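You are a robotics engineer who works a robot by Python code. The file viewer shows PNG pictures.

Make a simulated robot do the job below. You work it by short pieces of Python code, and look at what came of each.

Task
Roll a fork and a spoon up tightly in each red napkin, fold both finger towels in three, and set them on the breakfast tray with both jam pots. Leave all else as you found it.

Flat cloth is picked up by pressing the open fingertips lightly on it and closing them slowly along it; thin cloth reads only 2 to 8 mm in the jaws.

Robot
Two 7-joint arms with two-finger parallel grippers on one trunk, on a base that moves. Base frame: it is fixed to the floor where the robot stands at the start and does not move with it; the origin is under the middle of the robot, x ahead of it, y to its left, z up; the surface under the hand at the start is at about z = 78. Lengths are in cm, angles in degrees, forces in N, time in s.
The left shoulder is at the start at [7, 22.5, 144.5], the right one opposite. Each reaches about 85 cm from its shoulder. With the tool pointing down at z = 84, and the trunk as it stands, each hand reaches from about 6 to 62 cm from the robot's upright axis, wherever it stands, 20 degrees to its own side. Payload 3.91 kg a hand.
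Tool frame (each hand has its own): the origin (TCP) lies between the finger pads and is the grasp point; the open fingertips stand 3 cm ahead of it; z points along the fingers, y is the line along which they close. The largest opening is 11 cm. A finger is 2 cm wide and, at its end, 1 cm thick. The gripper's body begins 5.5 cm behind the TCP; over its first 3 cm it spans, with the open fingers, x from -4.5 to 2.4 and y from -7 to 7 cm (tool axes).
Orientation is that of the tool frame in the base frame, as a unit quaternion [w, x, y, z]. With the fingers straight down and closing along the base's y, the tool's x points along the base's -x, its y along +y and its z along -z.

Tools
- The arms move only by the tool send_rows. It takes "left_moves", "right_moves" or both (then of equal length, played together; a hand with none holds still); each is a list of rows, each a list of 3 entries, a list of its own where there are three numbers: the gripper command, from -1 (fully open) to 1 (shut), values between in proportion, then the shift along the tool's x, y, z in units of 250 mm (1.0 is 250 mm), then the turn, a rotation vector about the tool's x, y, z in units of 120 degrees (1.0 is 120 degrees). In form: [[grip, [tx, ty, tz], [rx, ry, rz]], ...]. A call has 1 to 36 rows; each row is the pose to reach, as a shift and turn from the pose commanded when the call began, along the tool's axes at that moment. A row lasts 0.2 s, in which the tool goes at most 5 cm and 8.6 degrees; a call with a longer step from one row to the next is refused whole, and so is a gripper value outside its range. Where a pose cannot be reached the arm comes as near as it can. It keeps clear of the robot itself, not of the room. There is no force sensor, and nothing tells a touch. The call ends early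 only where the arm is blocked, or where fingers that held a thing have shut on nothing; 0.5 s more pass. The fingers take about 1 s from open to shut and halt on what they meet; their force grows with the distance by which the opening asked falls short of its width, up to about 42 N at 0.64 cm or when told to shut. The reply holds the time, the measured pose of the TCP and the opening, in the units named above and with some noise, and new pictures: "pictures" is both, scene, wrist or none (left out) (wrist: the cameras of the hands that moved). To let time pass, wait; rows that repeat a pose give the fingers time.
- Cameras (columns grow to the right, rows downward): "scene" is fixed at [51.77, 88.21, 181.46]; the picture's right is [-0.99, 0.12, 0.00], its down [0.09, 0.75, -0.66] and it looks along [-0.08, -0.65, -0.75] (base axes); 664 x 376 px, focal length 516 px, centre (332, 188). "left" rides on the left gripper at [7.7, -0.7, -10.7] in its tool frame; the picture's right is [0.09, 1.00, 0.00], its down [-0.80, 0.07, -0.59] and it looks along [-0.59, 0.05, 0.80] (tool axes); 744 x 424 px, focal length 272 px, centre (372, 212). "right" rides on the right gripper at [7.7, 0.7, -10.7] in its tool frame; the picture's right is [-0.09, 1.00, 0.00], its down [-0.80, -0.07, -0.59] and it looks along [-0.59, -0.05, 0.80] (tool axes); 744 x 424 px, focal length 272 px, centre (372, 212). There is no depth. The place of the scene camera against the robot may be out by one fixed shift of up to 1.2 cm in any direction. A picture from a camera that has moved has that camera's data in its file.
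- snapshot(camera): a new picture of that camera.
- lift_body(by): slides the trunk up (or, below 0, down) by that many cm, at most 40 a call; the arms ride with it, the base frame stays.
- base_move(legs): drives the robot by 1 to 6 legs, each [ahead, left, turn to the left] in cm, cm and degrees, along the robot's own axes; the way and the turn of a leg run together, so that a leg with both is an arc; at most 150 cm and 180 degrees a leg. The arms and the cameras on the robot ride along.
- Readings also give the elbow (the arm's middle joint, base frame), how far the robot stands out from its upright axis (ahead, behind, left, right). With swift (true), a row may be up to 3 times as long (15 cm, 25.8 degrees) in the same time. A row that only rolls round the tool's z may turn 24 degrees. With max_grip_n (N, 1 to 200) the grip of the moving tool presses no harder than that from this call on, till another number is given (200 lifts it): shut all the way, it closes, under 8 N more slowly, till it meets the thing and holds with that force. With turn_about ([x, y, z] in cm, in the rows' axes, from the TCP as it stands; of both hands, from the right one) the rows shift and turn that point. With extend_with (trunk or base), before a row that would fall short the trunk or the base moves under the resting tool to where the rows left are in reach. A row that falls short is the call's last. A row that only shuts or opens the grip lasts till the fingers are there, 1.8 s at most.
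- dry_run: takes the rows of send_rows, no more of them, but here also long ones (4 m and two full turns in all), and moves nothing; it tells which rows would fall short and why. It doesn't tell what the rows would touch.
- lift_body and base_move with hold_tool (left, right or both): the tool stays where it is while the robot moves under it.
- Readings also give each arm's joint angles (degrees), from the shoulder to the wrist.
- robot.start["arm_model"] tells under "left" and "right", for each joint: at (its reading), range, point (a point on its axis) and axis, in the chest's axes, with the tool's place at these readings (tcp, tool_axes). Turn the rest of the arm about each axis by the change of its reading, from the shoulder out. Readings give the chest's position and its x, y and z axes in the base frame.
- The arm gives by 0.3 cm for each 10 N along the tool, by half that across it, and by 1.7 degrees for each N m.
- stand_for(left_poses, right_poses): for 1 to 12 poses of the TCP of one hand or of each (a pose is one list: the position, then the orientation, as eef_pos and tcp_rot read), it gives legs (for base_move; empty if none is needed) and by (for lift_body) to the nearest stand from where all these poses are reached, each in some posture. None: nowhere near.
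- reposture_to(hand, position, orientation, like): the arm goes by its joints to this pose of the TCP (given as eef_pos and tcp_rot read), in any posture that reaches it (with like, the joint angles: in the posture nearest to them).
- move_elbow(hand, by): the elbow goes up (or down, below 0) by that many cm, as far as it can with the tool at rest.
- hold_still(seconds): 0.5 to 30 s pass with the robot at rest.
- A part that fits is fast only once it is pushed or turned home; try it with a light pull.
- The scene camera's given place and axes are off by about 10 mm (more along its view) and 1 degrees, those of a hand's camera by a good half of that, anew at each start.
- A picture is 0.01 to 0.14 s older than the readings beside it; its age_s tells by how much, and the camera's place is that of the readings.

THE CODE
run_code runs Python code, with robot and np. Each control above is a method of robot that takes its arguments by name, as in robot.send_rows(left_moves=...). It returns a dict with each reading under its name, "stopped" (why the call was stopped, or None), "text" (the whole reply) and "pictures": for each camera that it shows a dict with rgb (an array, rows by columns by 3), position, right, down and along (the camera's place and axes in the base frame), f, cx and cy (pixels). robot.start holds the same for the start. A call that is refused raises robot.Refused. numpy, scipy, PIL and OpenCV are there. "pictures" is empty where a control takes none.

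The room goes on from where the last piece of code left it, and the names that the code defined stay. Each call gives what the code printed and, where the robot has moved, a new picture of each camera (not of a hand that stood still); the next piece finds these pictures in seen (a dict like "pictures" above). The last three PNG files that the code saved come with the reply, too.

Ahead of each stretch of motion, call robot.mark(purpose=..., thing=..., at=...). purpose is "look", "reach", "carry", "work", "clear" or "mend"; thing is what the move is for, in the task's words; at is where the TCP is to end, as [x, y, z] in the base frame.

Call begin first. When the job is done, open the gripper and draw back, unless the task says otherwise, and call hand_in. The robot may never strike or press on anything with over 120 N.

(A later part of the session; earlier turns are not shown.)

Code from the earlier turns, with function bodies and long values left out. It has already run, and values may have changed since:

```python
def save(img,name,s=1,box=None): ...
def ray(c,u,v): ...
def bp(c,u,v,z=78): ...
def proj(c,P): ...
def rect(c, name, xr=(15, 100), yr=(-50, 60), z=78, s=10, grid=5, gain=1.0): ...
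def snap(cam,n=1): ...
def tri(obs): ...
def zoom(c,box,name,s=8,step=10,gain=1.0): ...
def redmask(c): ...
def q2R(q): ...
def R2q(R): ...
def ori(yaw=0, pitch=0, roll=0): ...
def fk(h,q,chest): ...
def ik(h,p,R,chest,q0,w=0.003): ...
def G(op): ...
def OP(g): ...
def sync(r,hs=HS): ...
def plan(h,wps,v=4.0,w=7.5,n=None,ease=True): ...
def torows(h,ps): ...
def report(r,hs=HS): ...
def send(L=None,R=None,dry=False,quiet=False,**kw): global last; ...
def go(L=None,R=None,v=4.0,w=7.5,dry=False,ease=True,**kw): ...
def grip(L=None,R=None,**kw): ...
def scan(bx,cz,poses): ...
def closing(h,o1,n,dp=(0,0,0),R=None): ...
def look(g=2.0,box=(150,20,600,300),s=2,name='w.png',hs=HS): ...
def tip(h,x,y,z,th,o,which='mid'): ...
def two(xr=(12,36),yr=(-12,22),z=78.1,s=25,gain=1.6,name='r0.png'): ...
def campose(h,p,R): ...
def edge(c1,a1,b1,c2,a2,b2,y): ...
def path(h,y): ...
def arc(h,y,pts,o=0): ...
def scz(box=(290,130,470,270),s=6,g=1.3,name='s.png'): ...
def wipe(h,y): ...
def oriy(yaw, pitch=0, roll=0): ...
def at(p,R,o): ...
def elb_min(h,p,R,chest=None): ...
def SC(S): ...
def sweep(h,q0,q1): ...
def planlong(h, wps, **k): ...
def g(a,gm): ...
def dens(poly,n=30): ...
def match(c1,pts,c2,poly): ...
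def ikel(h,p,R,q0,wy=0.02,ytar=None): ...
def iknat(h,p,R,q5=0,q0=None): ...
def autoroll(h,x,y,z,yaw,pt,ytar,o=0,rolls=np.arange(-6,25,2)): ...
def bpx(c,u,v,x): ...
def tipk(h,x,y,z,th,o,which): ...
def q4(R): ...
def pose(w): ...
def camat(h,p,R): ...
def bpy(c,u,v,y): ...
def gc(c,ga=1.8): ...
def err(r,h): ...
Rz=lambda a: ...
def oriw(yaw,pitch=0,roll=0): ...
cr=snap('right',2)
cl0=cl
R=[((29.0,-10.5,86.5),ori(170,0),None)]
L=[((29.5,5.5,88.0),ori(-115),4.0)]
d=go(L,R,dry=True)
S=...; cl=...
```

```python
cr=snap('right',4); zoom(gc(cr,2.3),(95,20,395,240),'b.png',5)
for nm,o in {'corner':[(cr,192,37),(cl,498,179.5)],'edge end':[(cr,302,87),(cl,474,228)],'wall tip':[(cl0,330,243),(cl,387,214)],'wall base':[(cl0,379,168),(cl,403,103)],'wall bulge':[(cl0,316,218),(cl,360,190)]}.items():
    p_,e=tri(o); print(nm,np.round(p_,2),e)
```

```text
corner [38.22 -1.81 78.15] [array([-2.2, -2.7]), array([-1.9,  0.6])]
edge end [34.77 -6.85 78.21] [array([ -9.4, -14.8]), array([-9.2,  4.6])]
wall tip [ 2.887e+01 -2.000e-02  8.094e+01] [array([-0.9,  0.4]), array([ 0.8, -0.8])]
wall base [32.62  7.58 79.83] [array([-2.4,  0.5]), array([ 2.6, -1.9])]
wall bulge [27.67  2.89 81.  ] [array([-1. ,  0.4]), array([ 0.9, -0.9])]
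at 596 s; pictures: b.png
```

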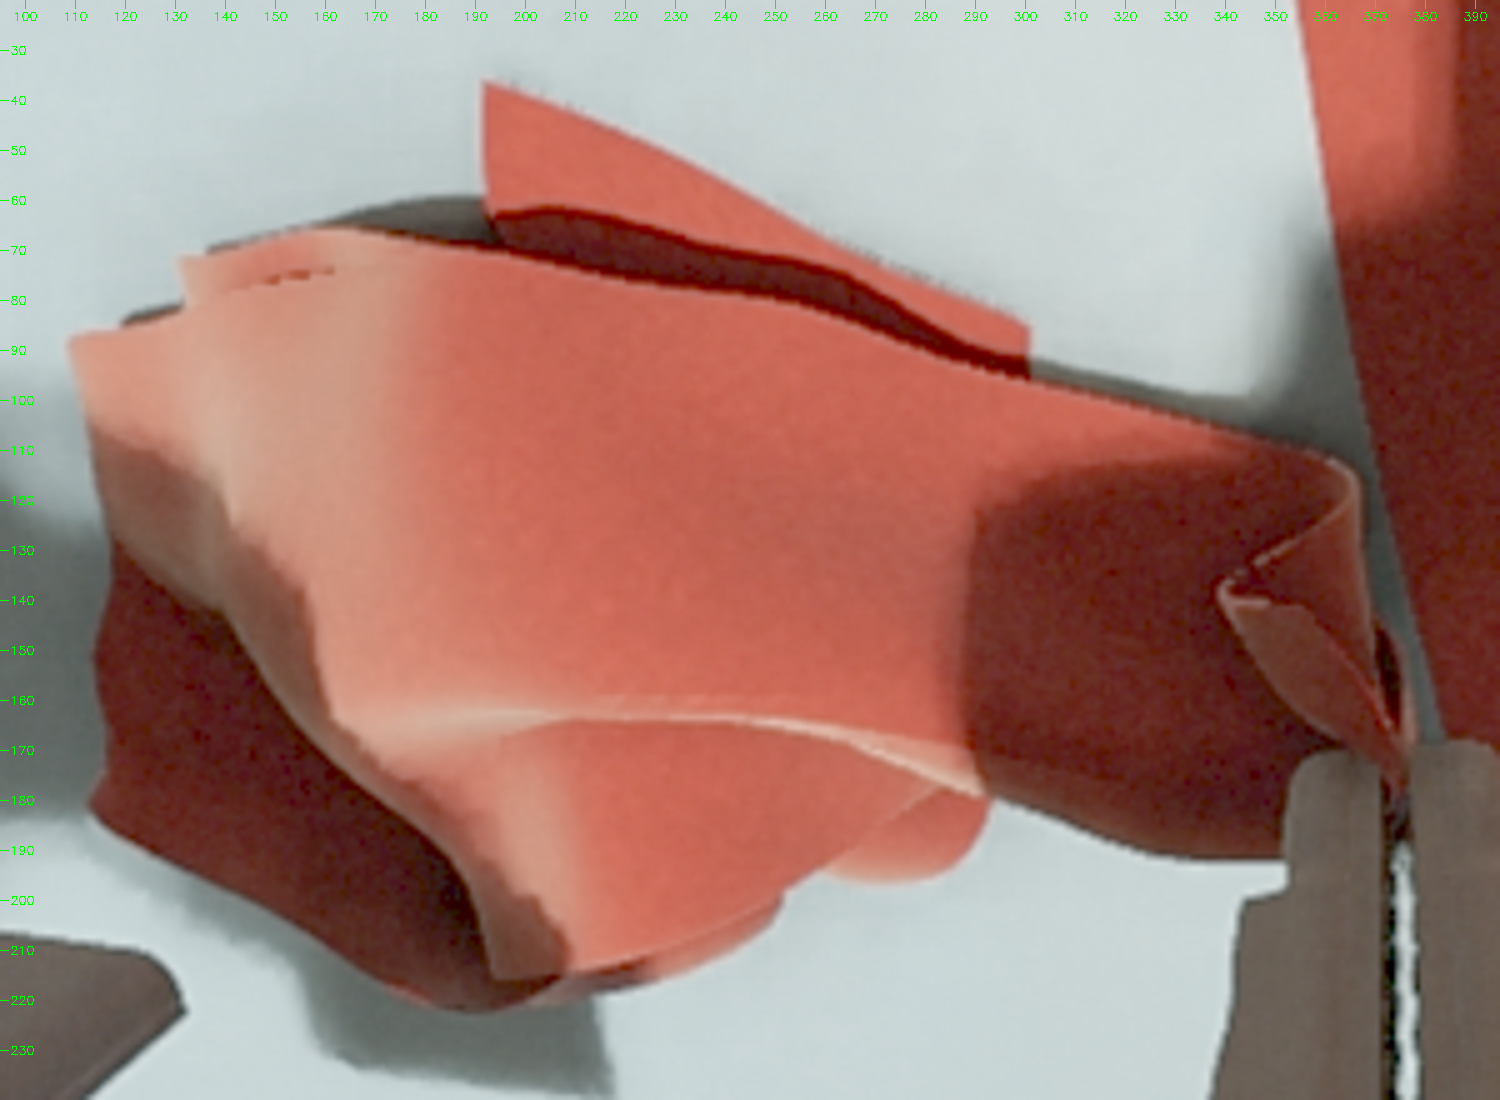

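```python
L=[((30,13,92),ori(-100),4.5),((31,21,95),ori(-90,0,-10),5.0),((31,21,95),ori(-90,0,-10),5.0,0.5)]
R=[((31,-5,94.0),ori(160,-4),None),((33.0,1.0,106.0),ori(120,-18),None),((32.5,3.0,106.0),ori(88,-18),None)]
d=go(L,R,dry=True); print([elb_min('right',w[0],w[1]) for w in R])
if 'every' in d['text']:
    r=go(L,R,v=4,w=8)
    robot.hold_still(seconds=1.0)
    S=snap('scene',2); zoom(gc(S,1.9),(320,90,420,220),'c.png',8)
    cl=snap('left',2); zoom(gc(cl,2.3),(270,130,480,280),'a.png',5)
```

```text
dry 14 every row is in reach
[np.float64(-34.74803164252188), np.float64(-32.961938656845845), np.float64(-31.211281584798247)]
left pos [31.0, 20.92, 95.04] err [ 0.   -0.08  0.04] [ 0.2  0.1 -0.1] open 5.09 q [27, 44, -61, 106, -70, -38, 40] elb [15.9, 50.3, 124.5]
right pos [32.47, 2.8, 106.05] err [-0.03 -0.2   0.05] [0.1 0.  0.2] open 0.18 q [-5, 22, -43, 126, -7, -94, -34] elb [4.2, -24.6, 116.1]
t 599.9 chest [-1.66, 8.12, 144.36] base [-1.58, 8.14, 0.1]
at 601 s; pictures: scene, right, left, c.png, a.png
```

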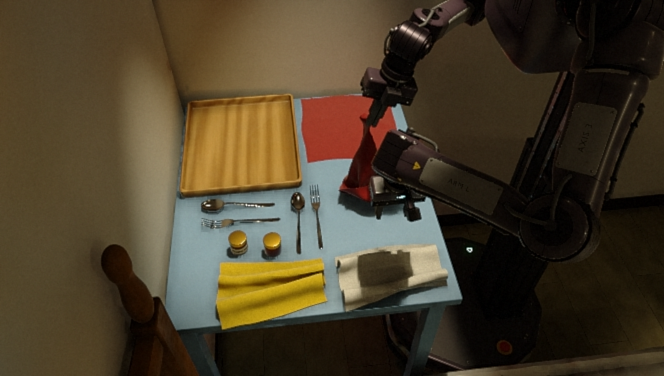

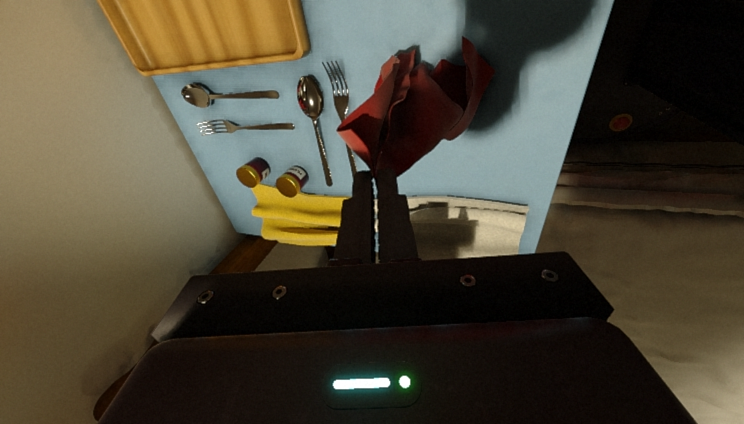

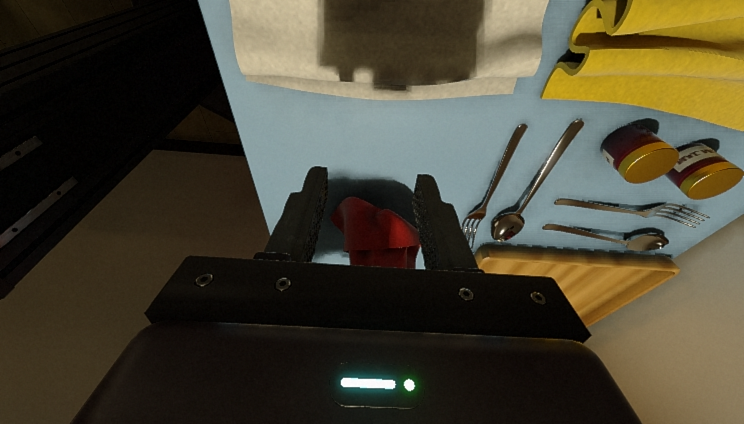

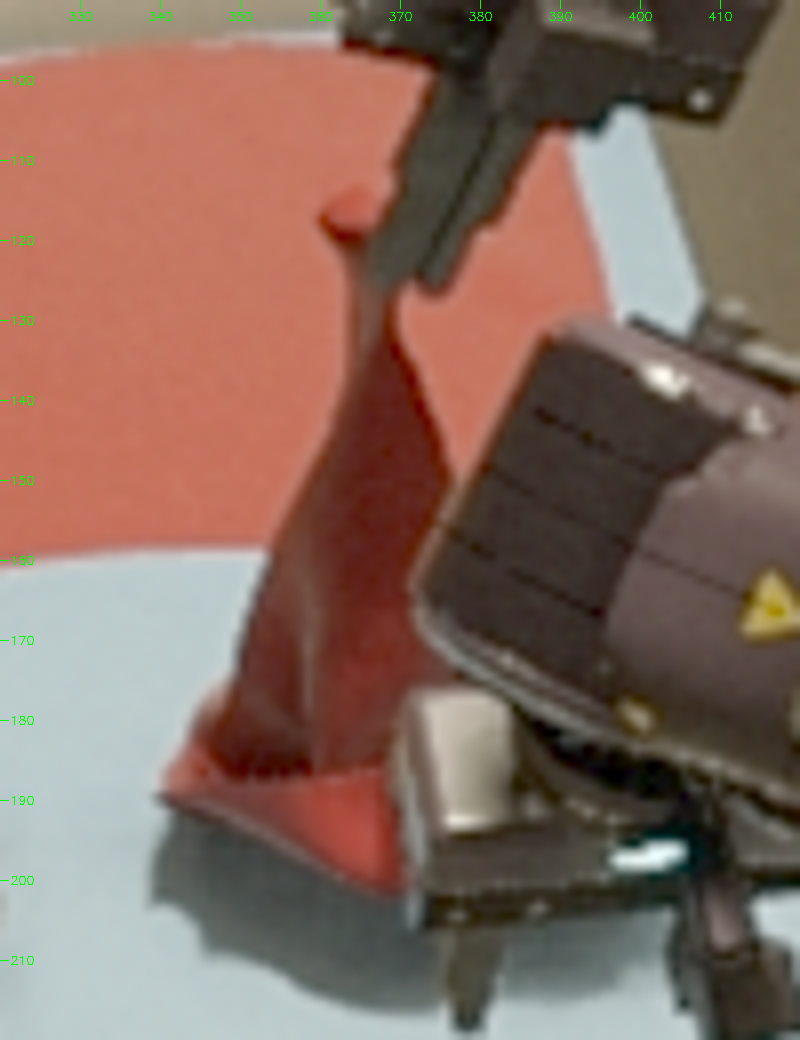

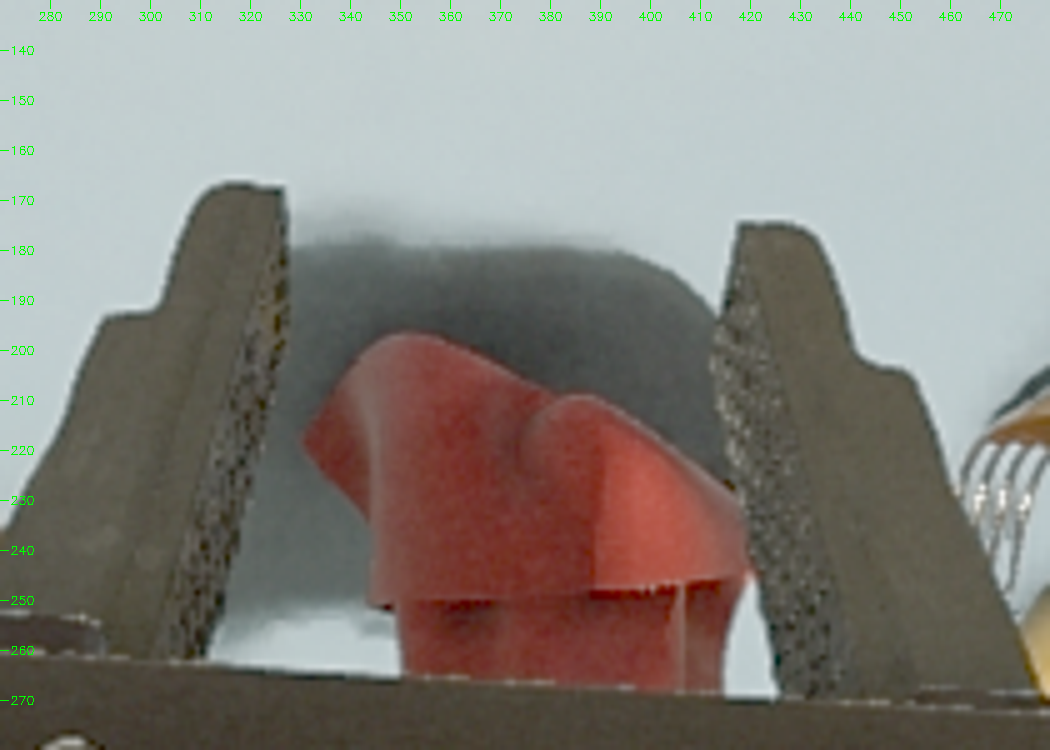

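```python
cr=snap('right',2); zoom(gc(cr,2.4),(325,25,510,190),'b.png',6); Sc=SC(S)
for nm,o in {'front pt':[(cl,420.5,244),(Sc,340,189.3)],'edge a':[(cl,405,247),(Sc,351,187.5)],'edge b':[(cl,388,249),(Sc,360,187)]}.items():
    p_,e=tri(o); print(nm,np.round(p_,2),e, np.round(proj(cr,p_)))
```

```text
front pt [39.47  1.15 80.83] [array([ 2.2, -3.2]), array([ 1. , -1.9])] [380.  71.]
edge a [36.87  2.71 82.82] [array([ 2.2, -2.7]), array([ 0.9, -1.5])] [398.  87.]
edge b [34.63  3.72 83.97] [array([ 3.4, -3.4]), array([ 1.4, -1.8])] [415.  99.]
at 601 s; pictures: b.png
```

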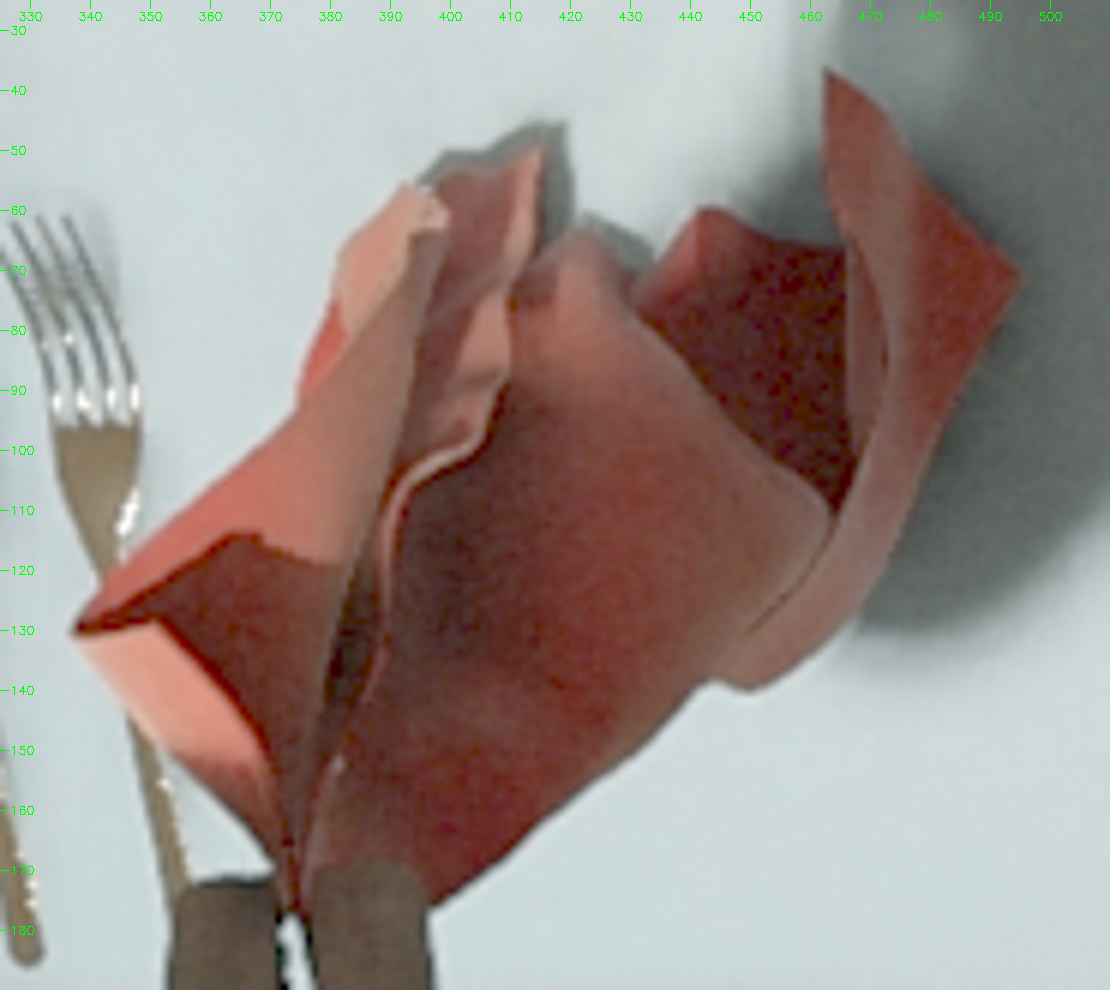

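```python
R=[((31.5,0.0,100.0),ori(90,-12),None),((31.5,-8.0,92.0),ori(90,-4),None),((31.5,-16.0,85.0),ori(90,0),None)]
L=[((31,19,94),ori(-90,0,-8),5.0),((31.5,9,91),ori(-90,0,0),5.0),((31.5,-1,88.5),ori(-90,0,0),4.5)]
d=go(L,R,dry=True)
if 'every' in d['text']:
    r=go(L,R,v=3.5)
    cl=snap('left',3); zoom(gc(cl,2.3),(240,40,520,280),'a.png',4)
    a=rect(gc(cl,2.2),'r.png',(20,42),(-16,10),79.5,30,2)
```

```text
dry 9 every row is in reach
left pos [31.56, -1.04, 88.55] err [ 0.06 -0.04  0.05] [ 0.2  0.  -0. ] open 4.48 q [34, -2, -75, 62, -67, -55, 44] elb [22.3, 27.4, 120.0]
right pos [31.44, -16.21, 84.9] err [-0.06 -0.21 -0.1 ] [ 0.2 -0.1  0. ] open 0.18 q [-18, 6, 2, 93, -24, -73, -68] elb [-2.5, -17.7, 115.49]
t 604.6 chest [-1.65, 7.9, 144.36] base [-1.58, 8.14, 0.1]
at 605 s; pictures: scene, right, left, a.png, r.png
```

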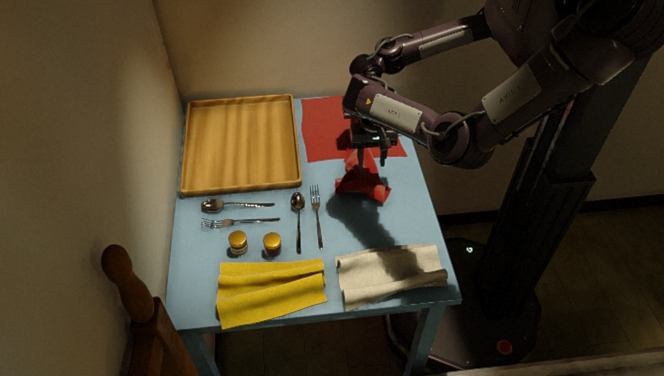

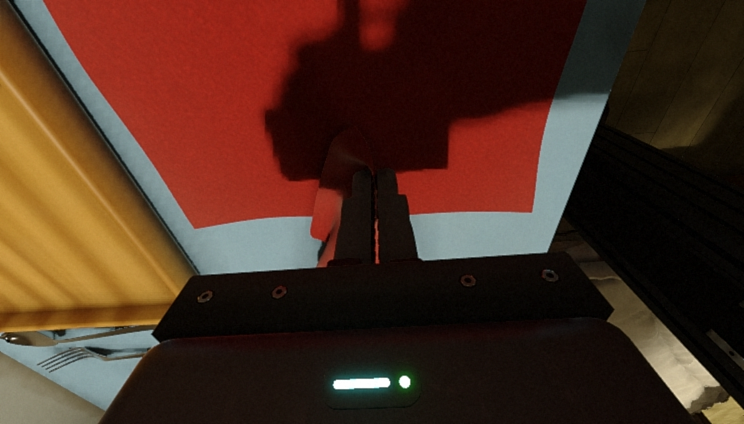

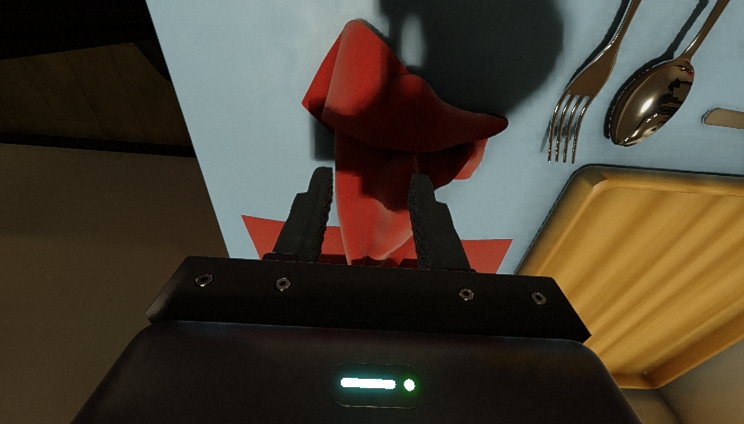

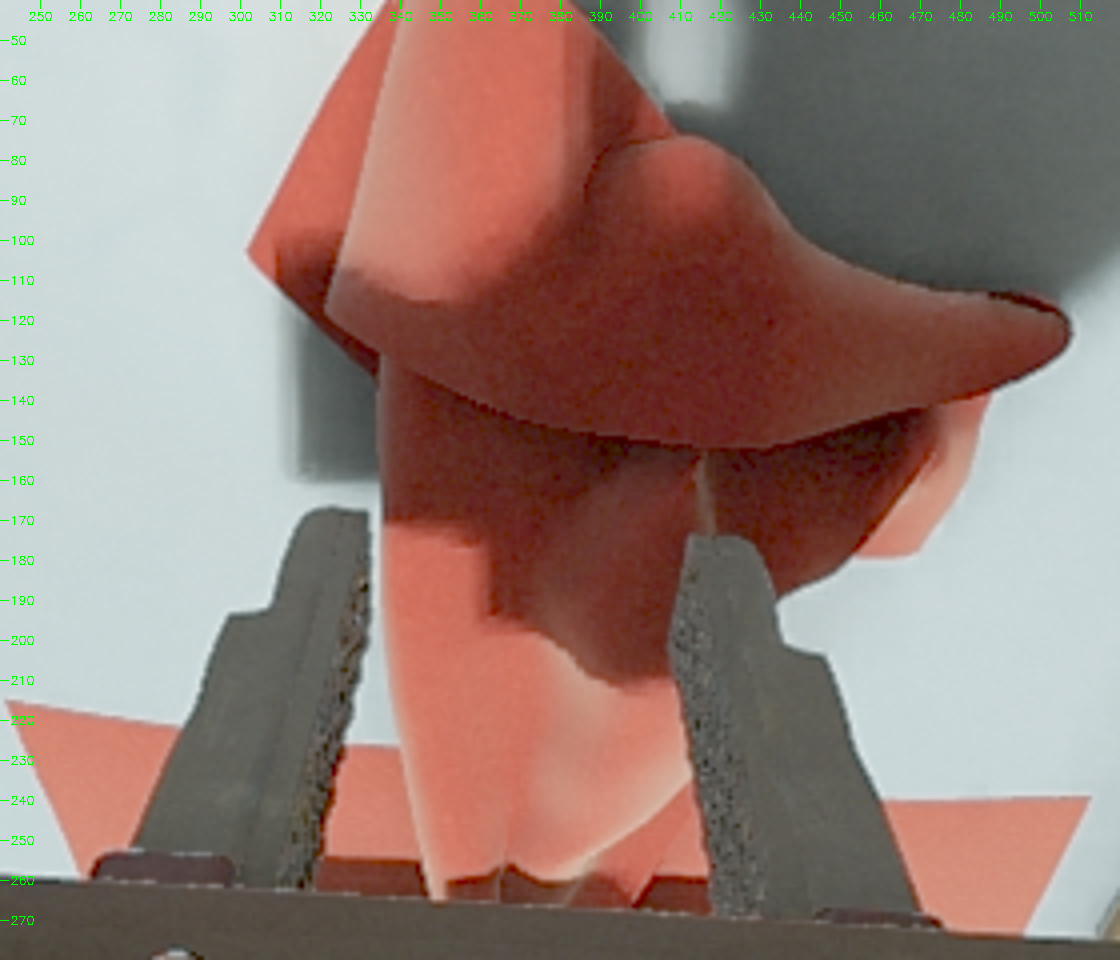

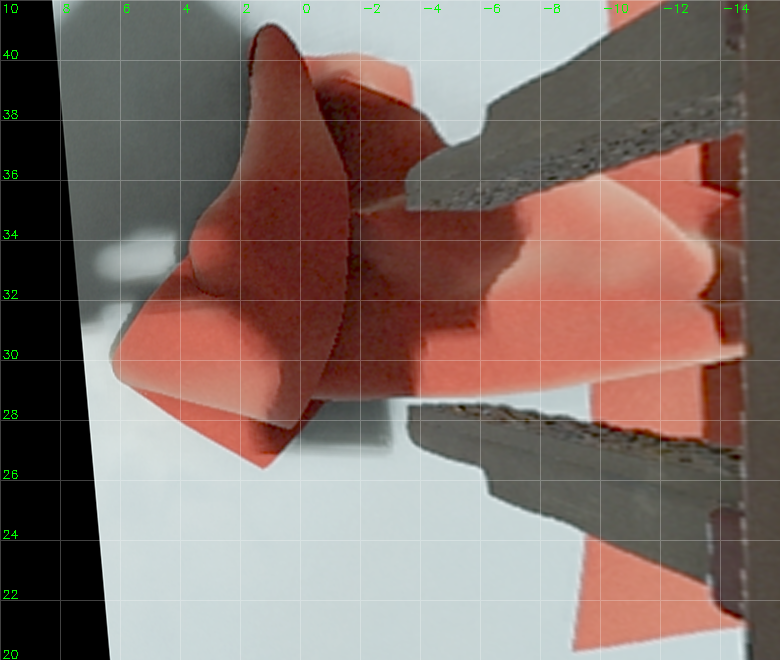

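```python
L=[tip('left',33.0,-3.6,82.0,0,3.5),tip('left',33.0,-3.4,78.7,0,3.5)+(1.8,),tip('left',33.0,2.0,78.55,0,3.5)+(1.5,),tip('left',33.0,9.0,78.55,0,3.5)+(1.5,)]
d=go(L,None,dry=True)
if 'every' in d['text']:
    r=go(L,None,v=3); print(np.round(err(r,'right'),2),r['right_opening'])
    cl=snap('left',3); zoom(gc(cl,2.3),(200,20,560,280),'a.png',3); S=scz((310,120,440,260),7)
```

```text
dry 13 left hand would fall short: row 3, 4, 5 (row 3: the arm would meet the robot's body; short by 2.1 cm and 0.0 degrees; another posture of the arm reaches the last pose; with extend_with the robot looks for a place from which the rows are in reach)
at 605 s; pictures: scene
```

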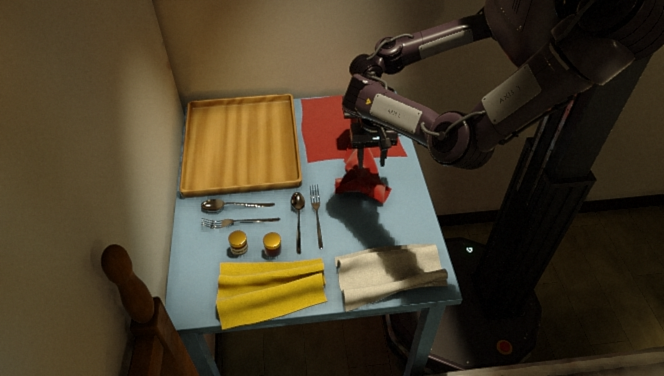

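```python
Ra=ori(-90,0,-14)
L=[at((32.6,-3.2,82.5),Ra,3.5),at((32.8,-3.3,78.95),Ra,3.5)+(1.8,),at((33.0,2.0,78.7),ori(-90,0,-8),3.5)+(1.5,),tip('left',33.0,9.0,78.55,0,3.5)+(1.5,)]
d=go(L,None,dry=True)
if 'every' in d['text']:
    r=go(L,None,v=3); print(np.round(err(r,'right'),2),r['right_opening'])
    cl=snap('left',3); zoom(gc(cl,2.3),(200,20,560,280),'a.png',3); S=scz((310,120,440,260),7)
```

```text
dry 13 every row is in reach
left pos [33.03, 8.98, 81.61] err [ 0.03 -0.02  0.06] [-0.3 -0.  -0. ] open 3.49 q [34, 11, -81, 63, -53, -44, 32] elb [21.7, 34.5, 119.8]
t 607.7 chest [-1.65, 7.98, 144.41] base [-1.58, 8.14, 0.1]
[-0.05 -0.18 -0.09] 0.18
at 608 s; pictures: scene, left, a.png, s.png
```

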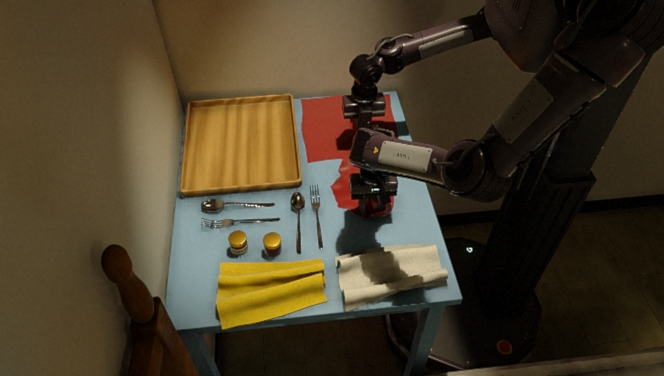

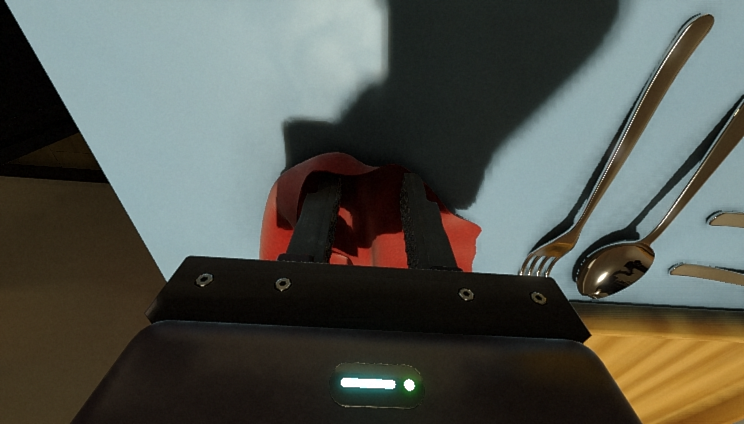

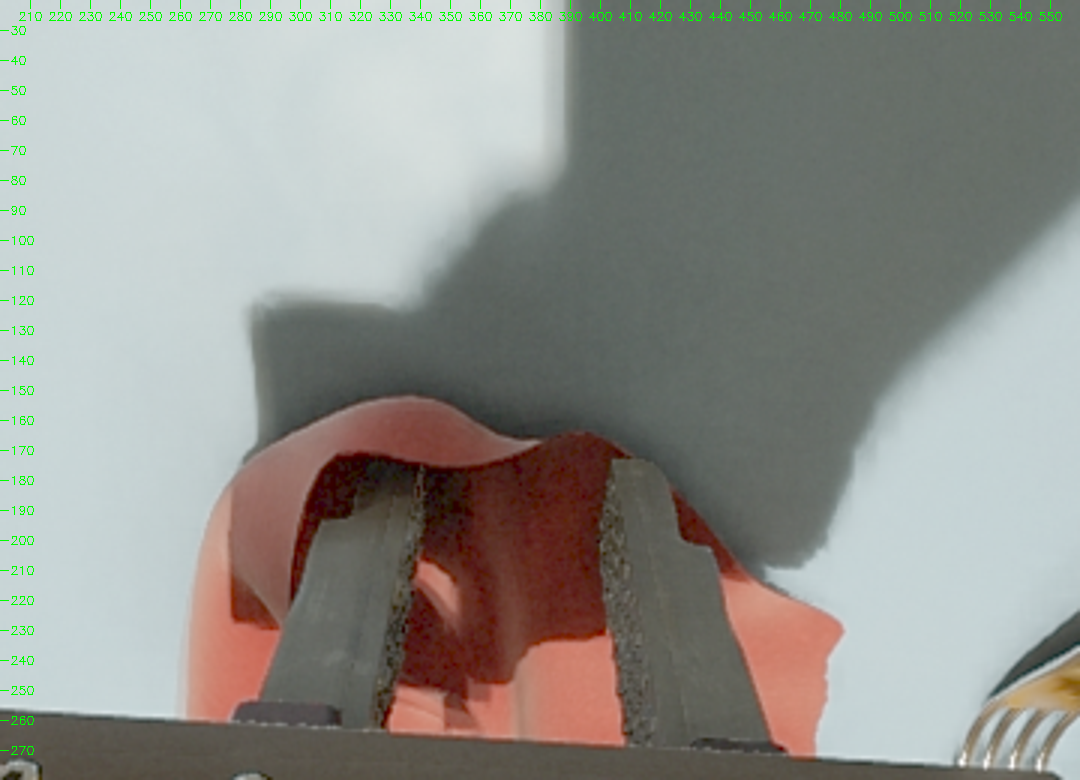

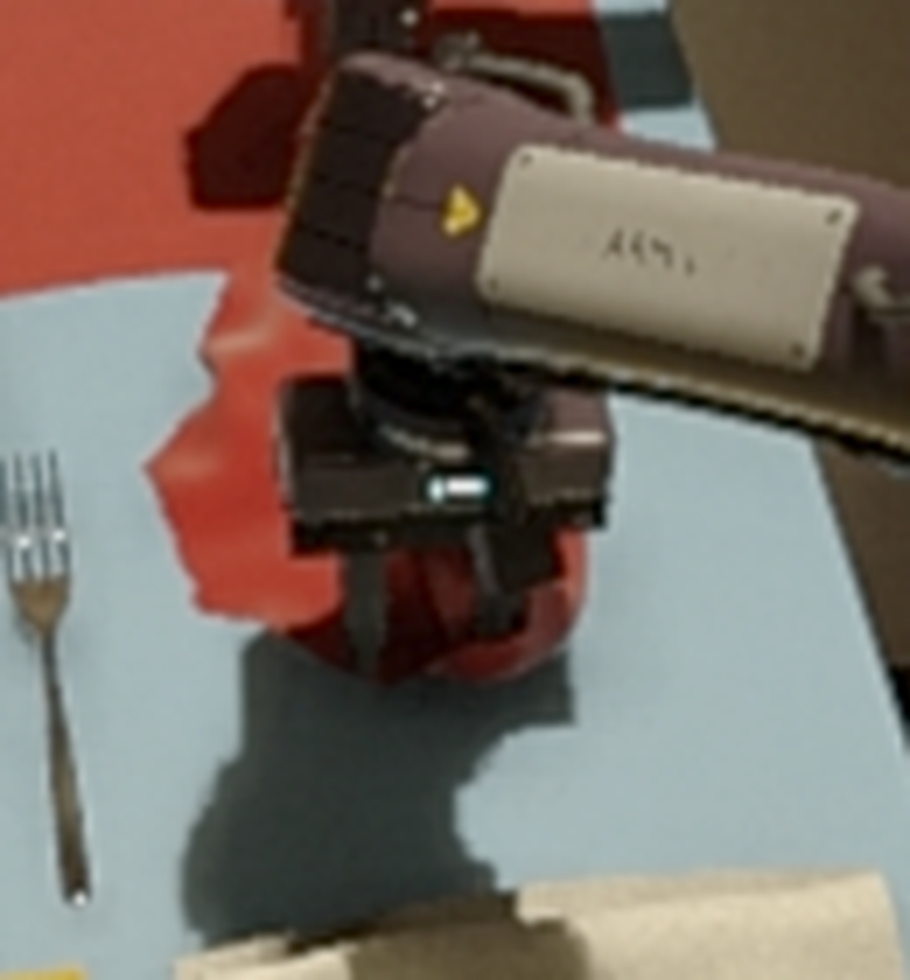

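```python
L=[tip('left',32.5,15.0,78.55,0,3.5)+(1.5,),tip('left',32.0,16.5,81.0,0,3.5)+(2,),((31.5,11.0,92.0),ori(-90),7.0)]
r=go(L,None,v=3)
cl=snap('left',3); zoom(gc(cl,2.3),(240,40,520,280),'a.png',4); S=scz((310,120,440,260),7)
```

```text
left pos [31.54, 11.01, 92.1] err [0.04 0.01 0.1 ] [ 0.  -0.3 -0.2] open 6.95 q [37, 20, -76, 88, -77, -48, 55] elb [22.7, 39.1, 121.8]
t 611.2 chest [-1.63, 7.93, 144.46] base [-1.58, 8.14, 0.1]
at 611 s; pictures: scene, left, a.png, s.png
```

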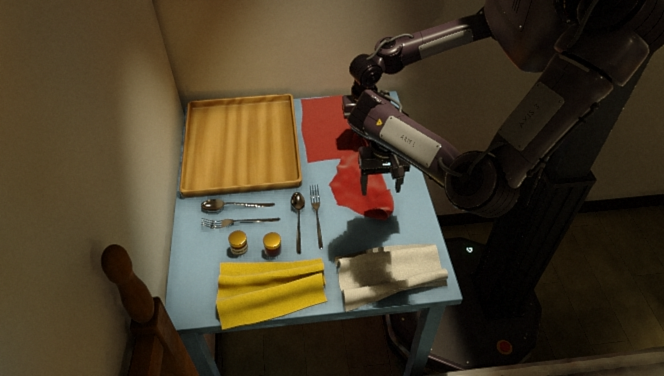

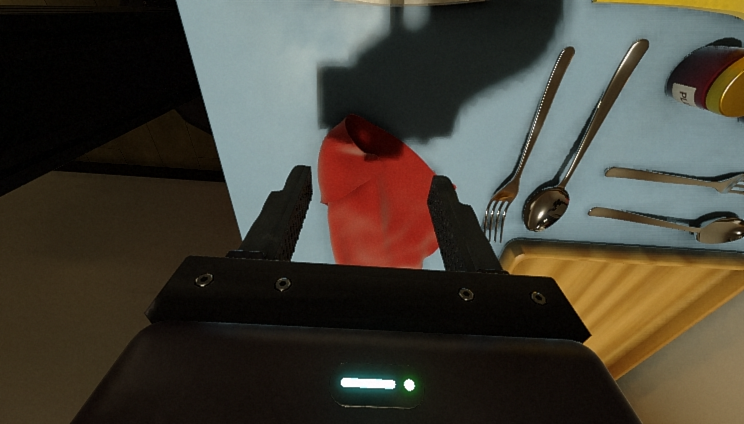

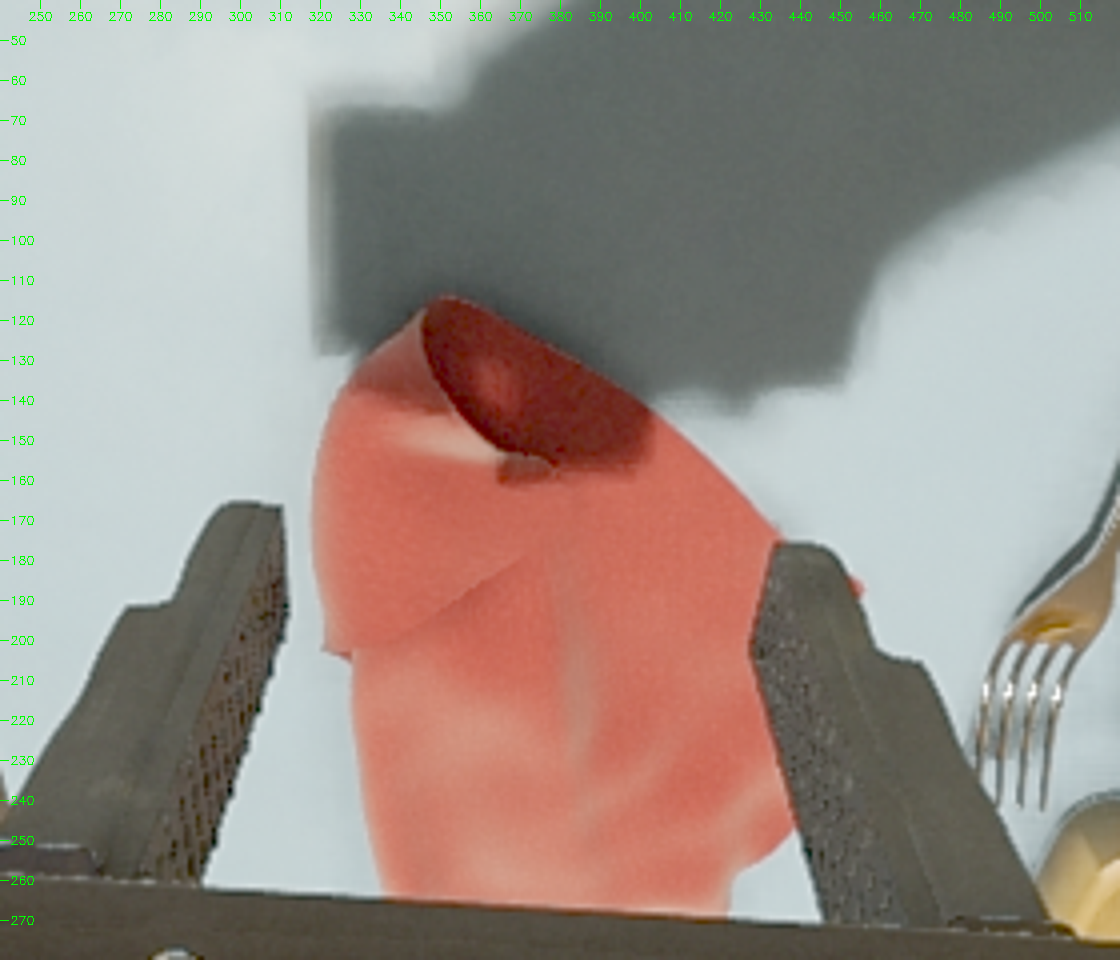

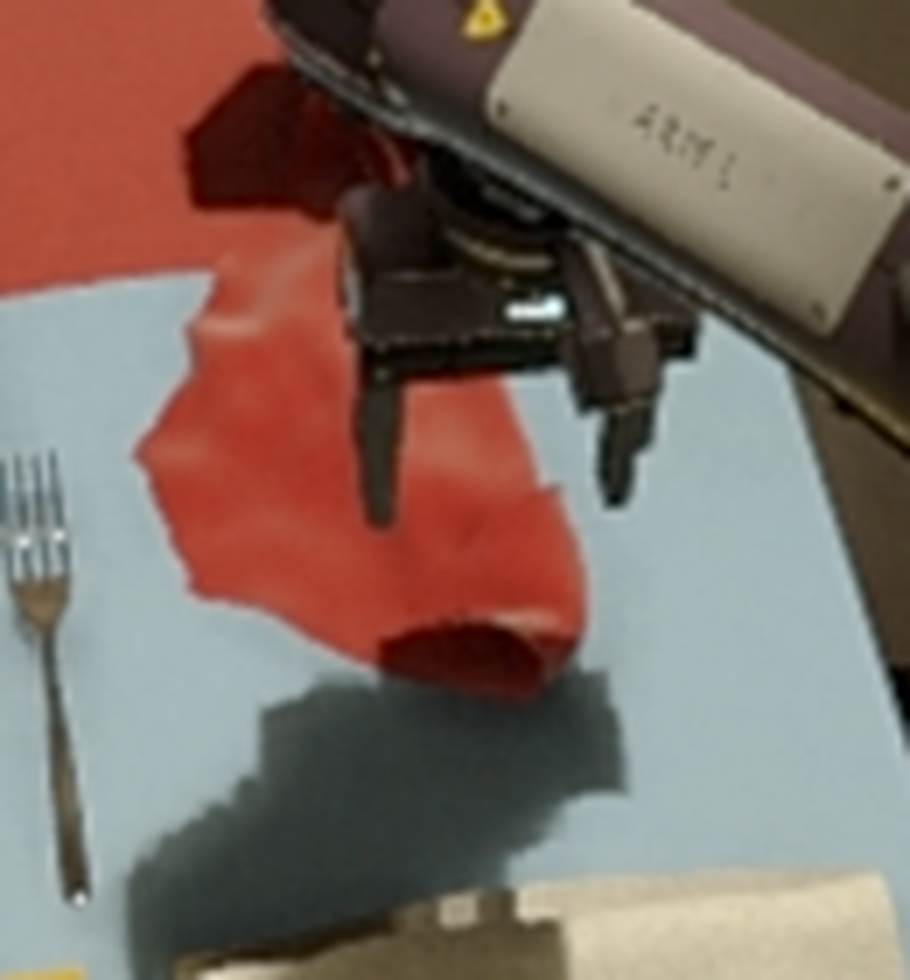

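```python
cl0=cl
r=go([((32.5,9.0,86.0),ori(-90),4.0)],None,v=3)
cl=snap('left',4); zoom(gc(cl,2.4),(270,70,520,280),'a.png',5)
a=rect(gc(cl,2.2),'r.png',(20,44),(-6,16),78.7,36,2)
```

```text
left pos [32.46, 8.96, 86.03] err [-0.04 -0.04  0.03] [ 0.1  0.2 -0.2] open 4.03 q [36, 14, -80, 73, -63, -46, 42] elb [22.6, 36.0, 120.8]
t 612.4 chest [-1.65, 7.99, 144.45] base [-1.58, 8.14, 0.1]
at 612 s; pictures: scene, left, a.png, r.png
```

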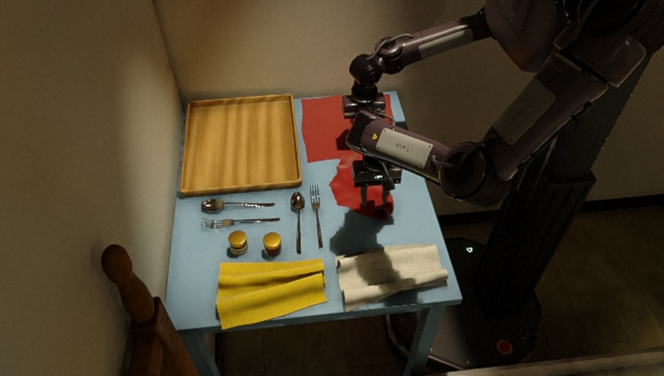

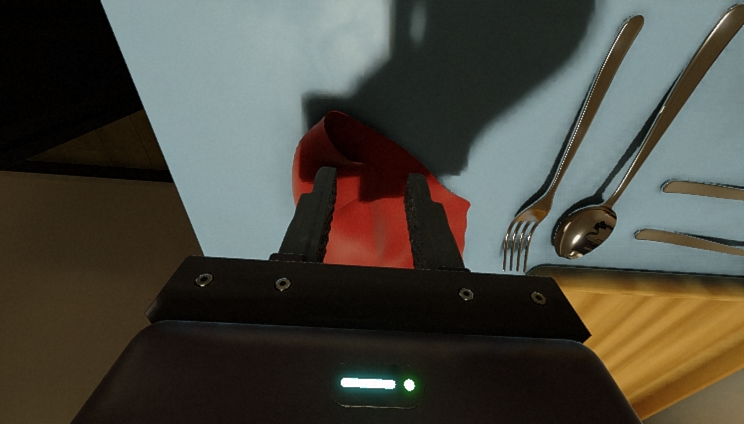

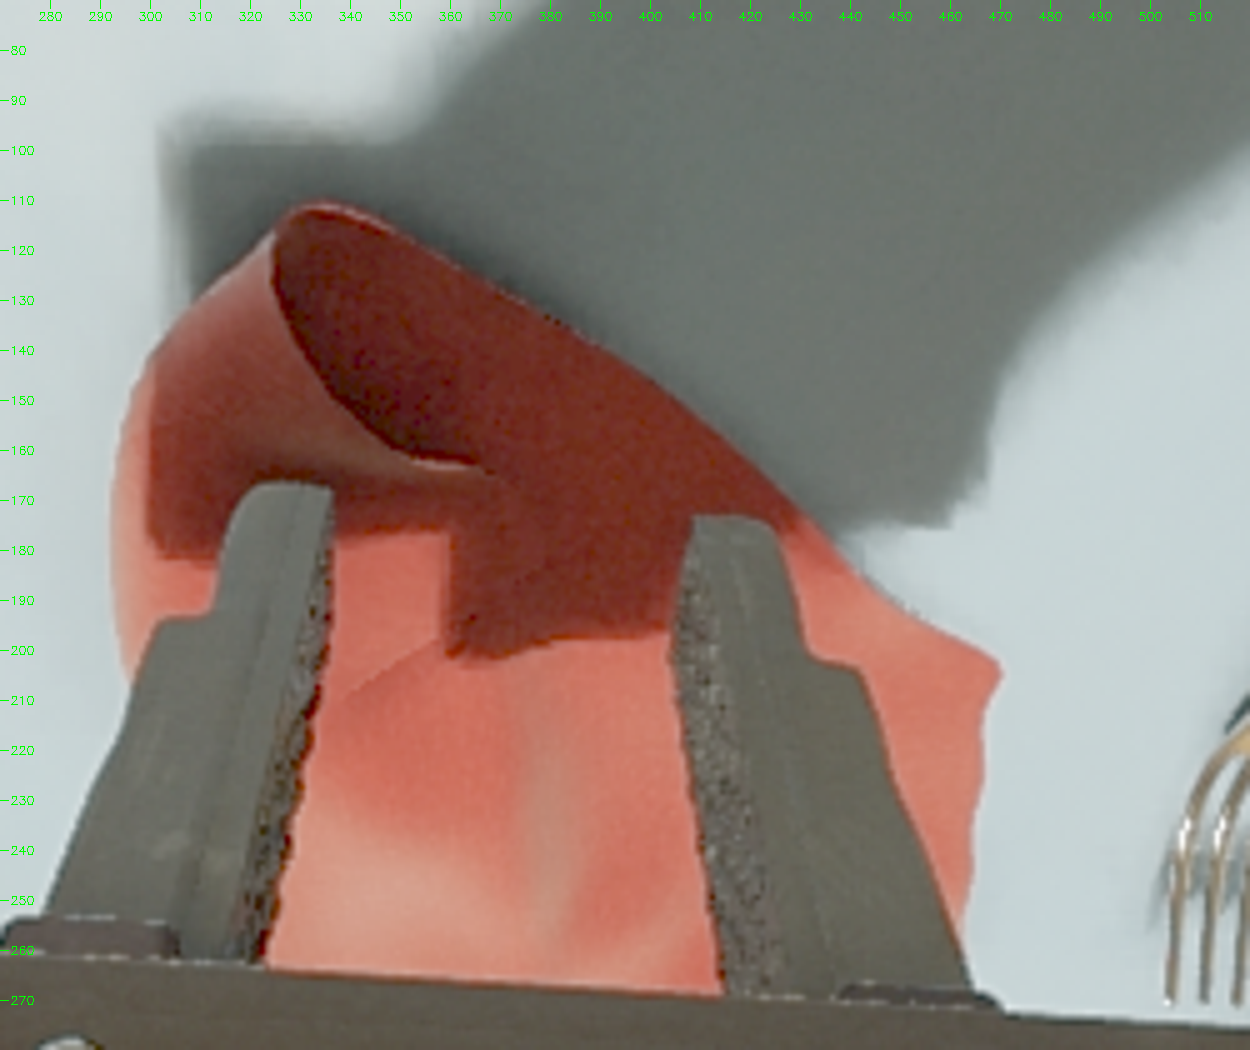

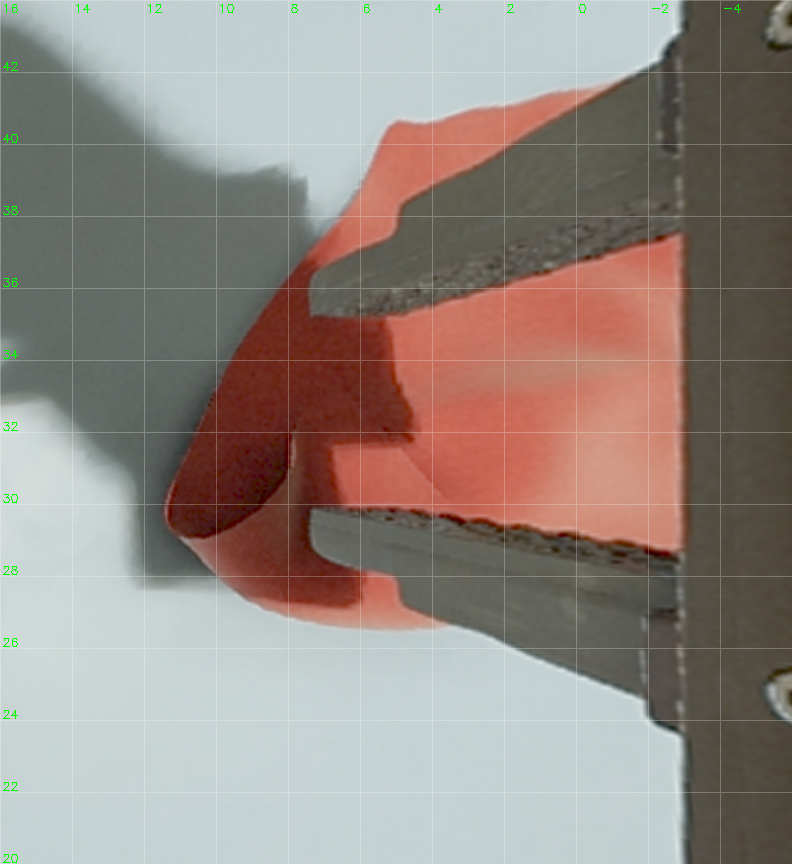

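```python
Ra=ori(-98)
r=go([at((37.3,4.6,81.0),Ra,4.6),at((37.4,4.3,77.88),Ra,4.6)+(1.5,)],None,v=3)
r=grip(L=0,max_grip_n=30)
look(2.0,(200,60,560,300),2,hs=['left'])
```

```text
left pos [37.46, 4.24, 81.17] err [ 0.06 -0.06  0.29] [ 0.2 -0.   0.1] open 4.63 q [40, -4, -84, 42, -52, -36, 22] elb [24.2, 26.8, 121.8]
t 614.0 chest [-1.75, 7.95, 144.46] base [-1.59, 8.14, 0.1]
left pos [37.54, 4.2, 81.17] err [ 0.14 -0.1   0.29] [-0.1 -0.1  0.1] open 0.22 q [40, -3, -84, 42, -52, -36, 21] elb [24.2, 26.9, 121.7]
t 616.4 chest [-1.7, 7.92, 144.46] base [-1.59, 8.14, 0.1]
at 616 s; pictures: scene, left, w.png
```

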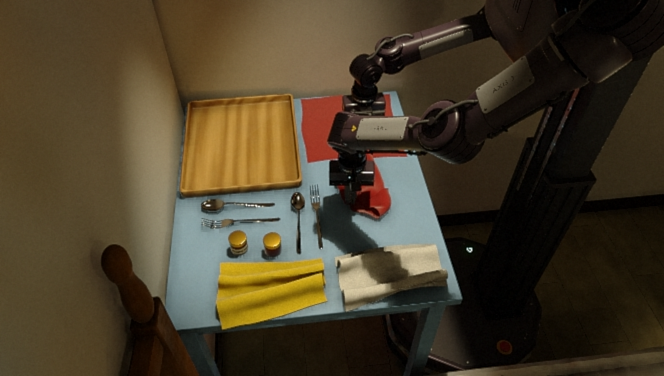

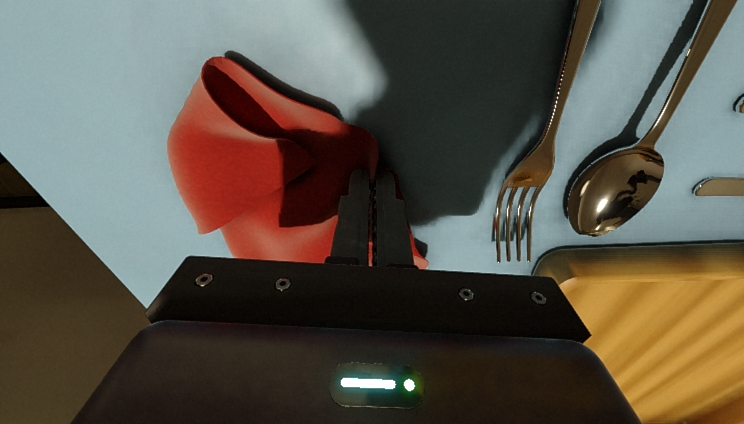

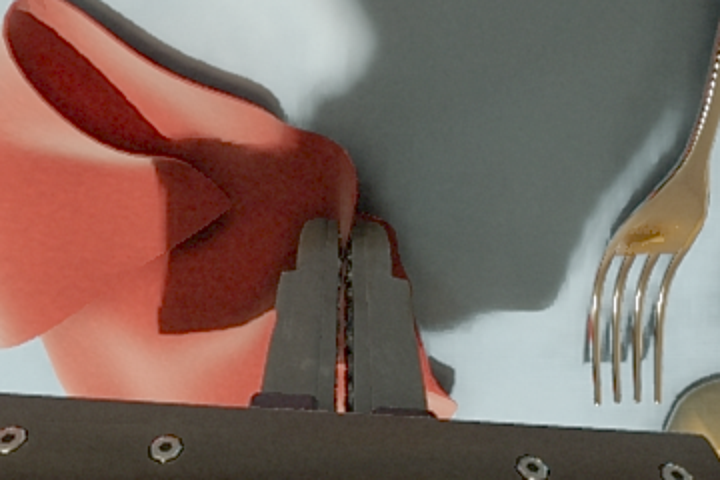

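```python
robot.mark(purpose='mend',thing='red napkin',at=[34,5,110])
L=[((36.5,6.0,87),ori(-94),None),((34.5,13.0,98),ori(-90,-8),None),((34.0,16.5,110),ori(-90,-22),None)]
R=[((32.5,-14.8,88.5),ori(90),None),((34.0,-8.5,98),ori(90,-8),None),((34.0,-5.0,110),ori(90,-22),None)]
print([elb_min('right',w[0],w[1]) for w in R])
d=go(L,R,dry=True)
if 'every' in d['text']:
    r=go([L[0],L[1]],[R[0],R[1]],v=3.5); 
    if r['right_elbow'][1]>-28 and not r['stopped']:
        r=go([L[2]],[R[2]],v=3.5)
    robot.hold_still(seconds=1.0)
    S=scz((300,70,460,260),6); look(2.0,(150,0,600,300),1.6)
```

```text
[np.float64(-37.28743489152176), np.float64(-37.555501791164374), np.float64(-38.3181032611504)]
dry 10 every row is in reach
left pos [34.54, 13.05, 98.06] err [0.04 0.05 0.06] [-0.2 -0.1 -0.2] open 0.22 q [50, 26, -84, 100, -80, -45, 67] elb [26.3, 41.9, 126.6]
right pos [33.91, -8.68, 97.97] err [-0.09 -0.18 -0.03] [ 0.5  0.2 -0. ] open 0.18 q [-21, 4, -6, 116, -23, -87, -59] elb [-3.7, -16.4, 115.7]
t 618.3 chest [-1.62, 8.04, 144.36] base [-1.58, 8.14, 0.1]
left pos [34.0, 16.6, 110.03] err [0.   0.1  0.03] [-0.   0.2  0.1] open 0.22 q [81, 30, -103, 128, -84, -38, 99] elb [31.5, 43.8, 140.0]
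right pos [33.98, -5.16, 110.04] err [-0.02 -0.16  0.04] [ 0.4  0.2 -0.1] open 0.18 q [-20, 16, -18, 136, -18, -92, -47] elb [-2.9, -21.9, 116.5]
t 620.4 chest [-1.65, 8.05, 144.47] base [-1.58, 8.14, 0.1]
at 621 s; pictures: scene, right, left, s.png, w.png
```

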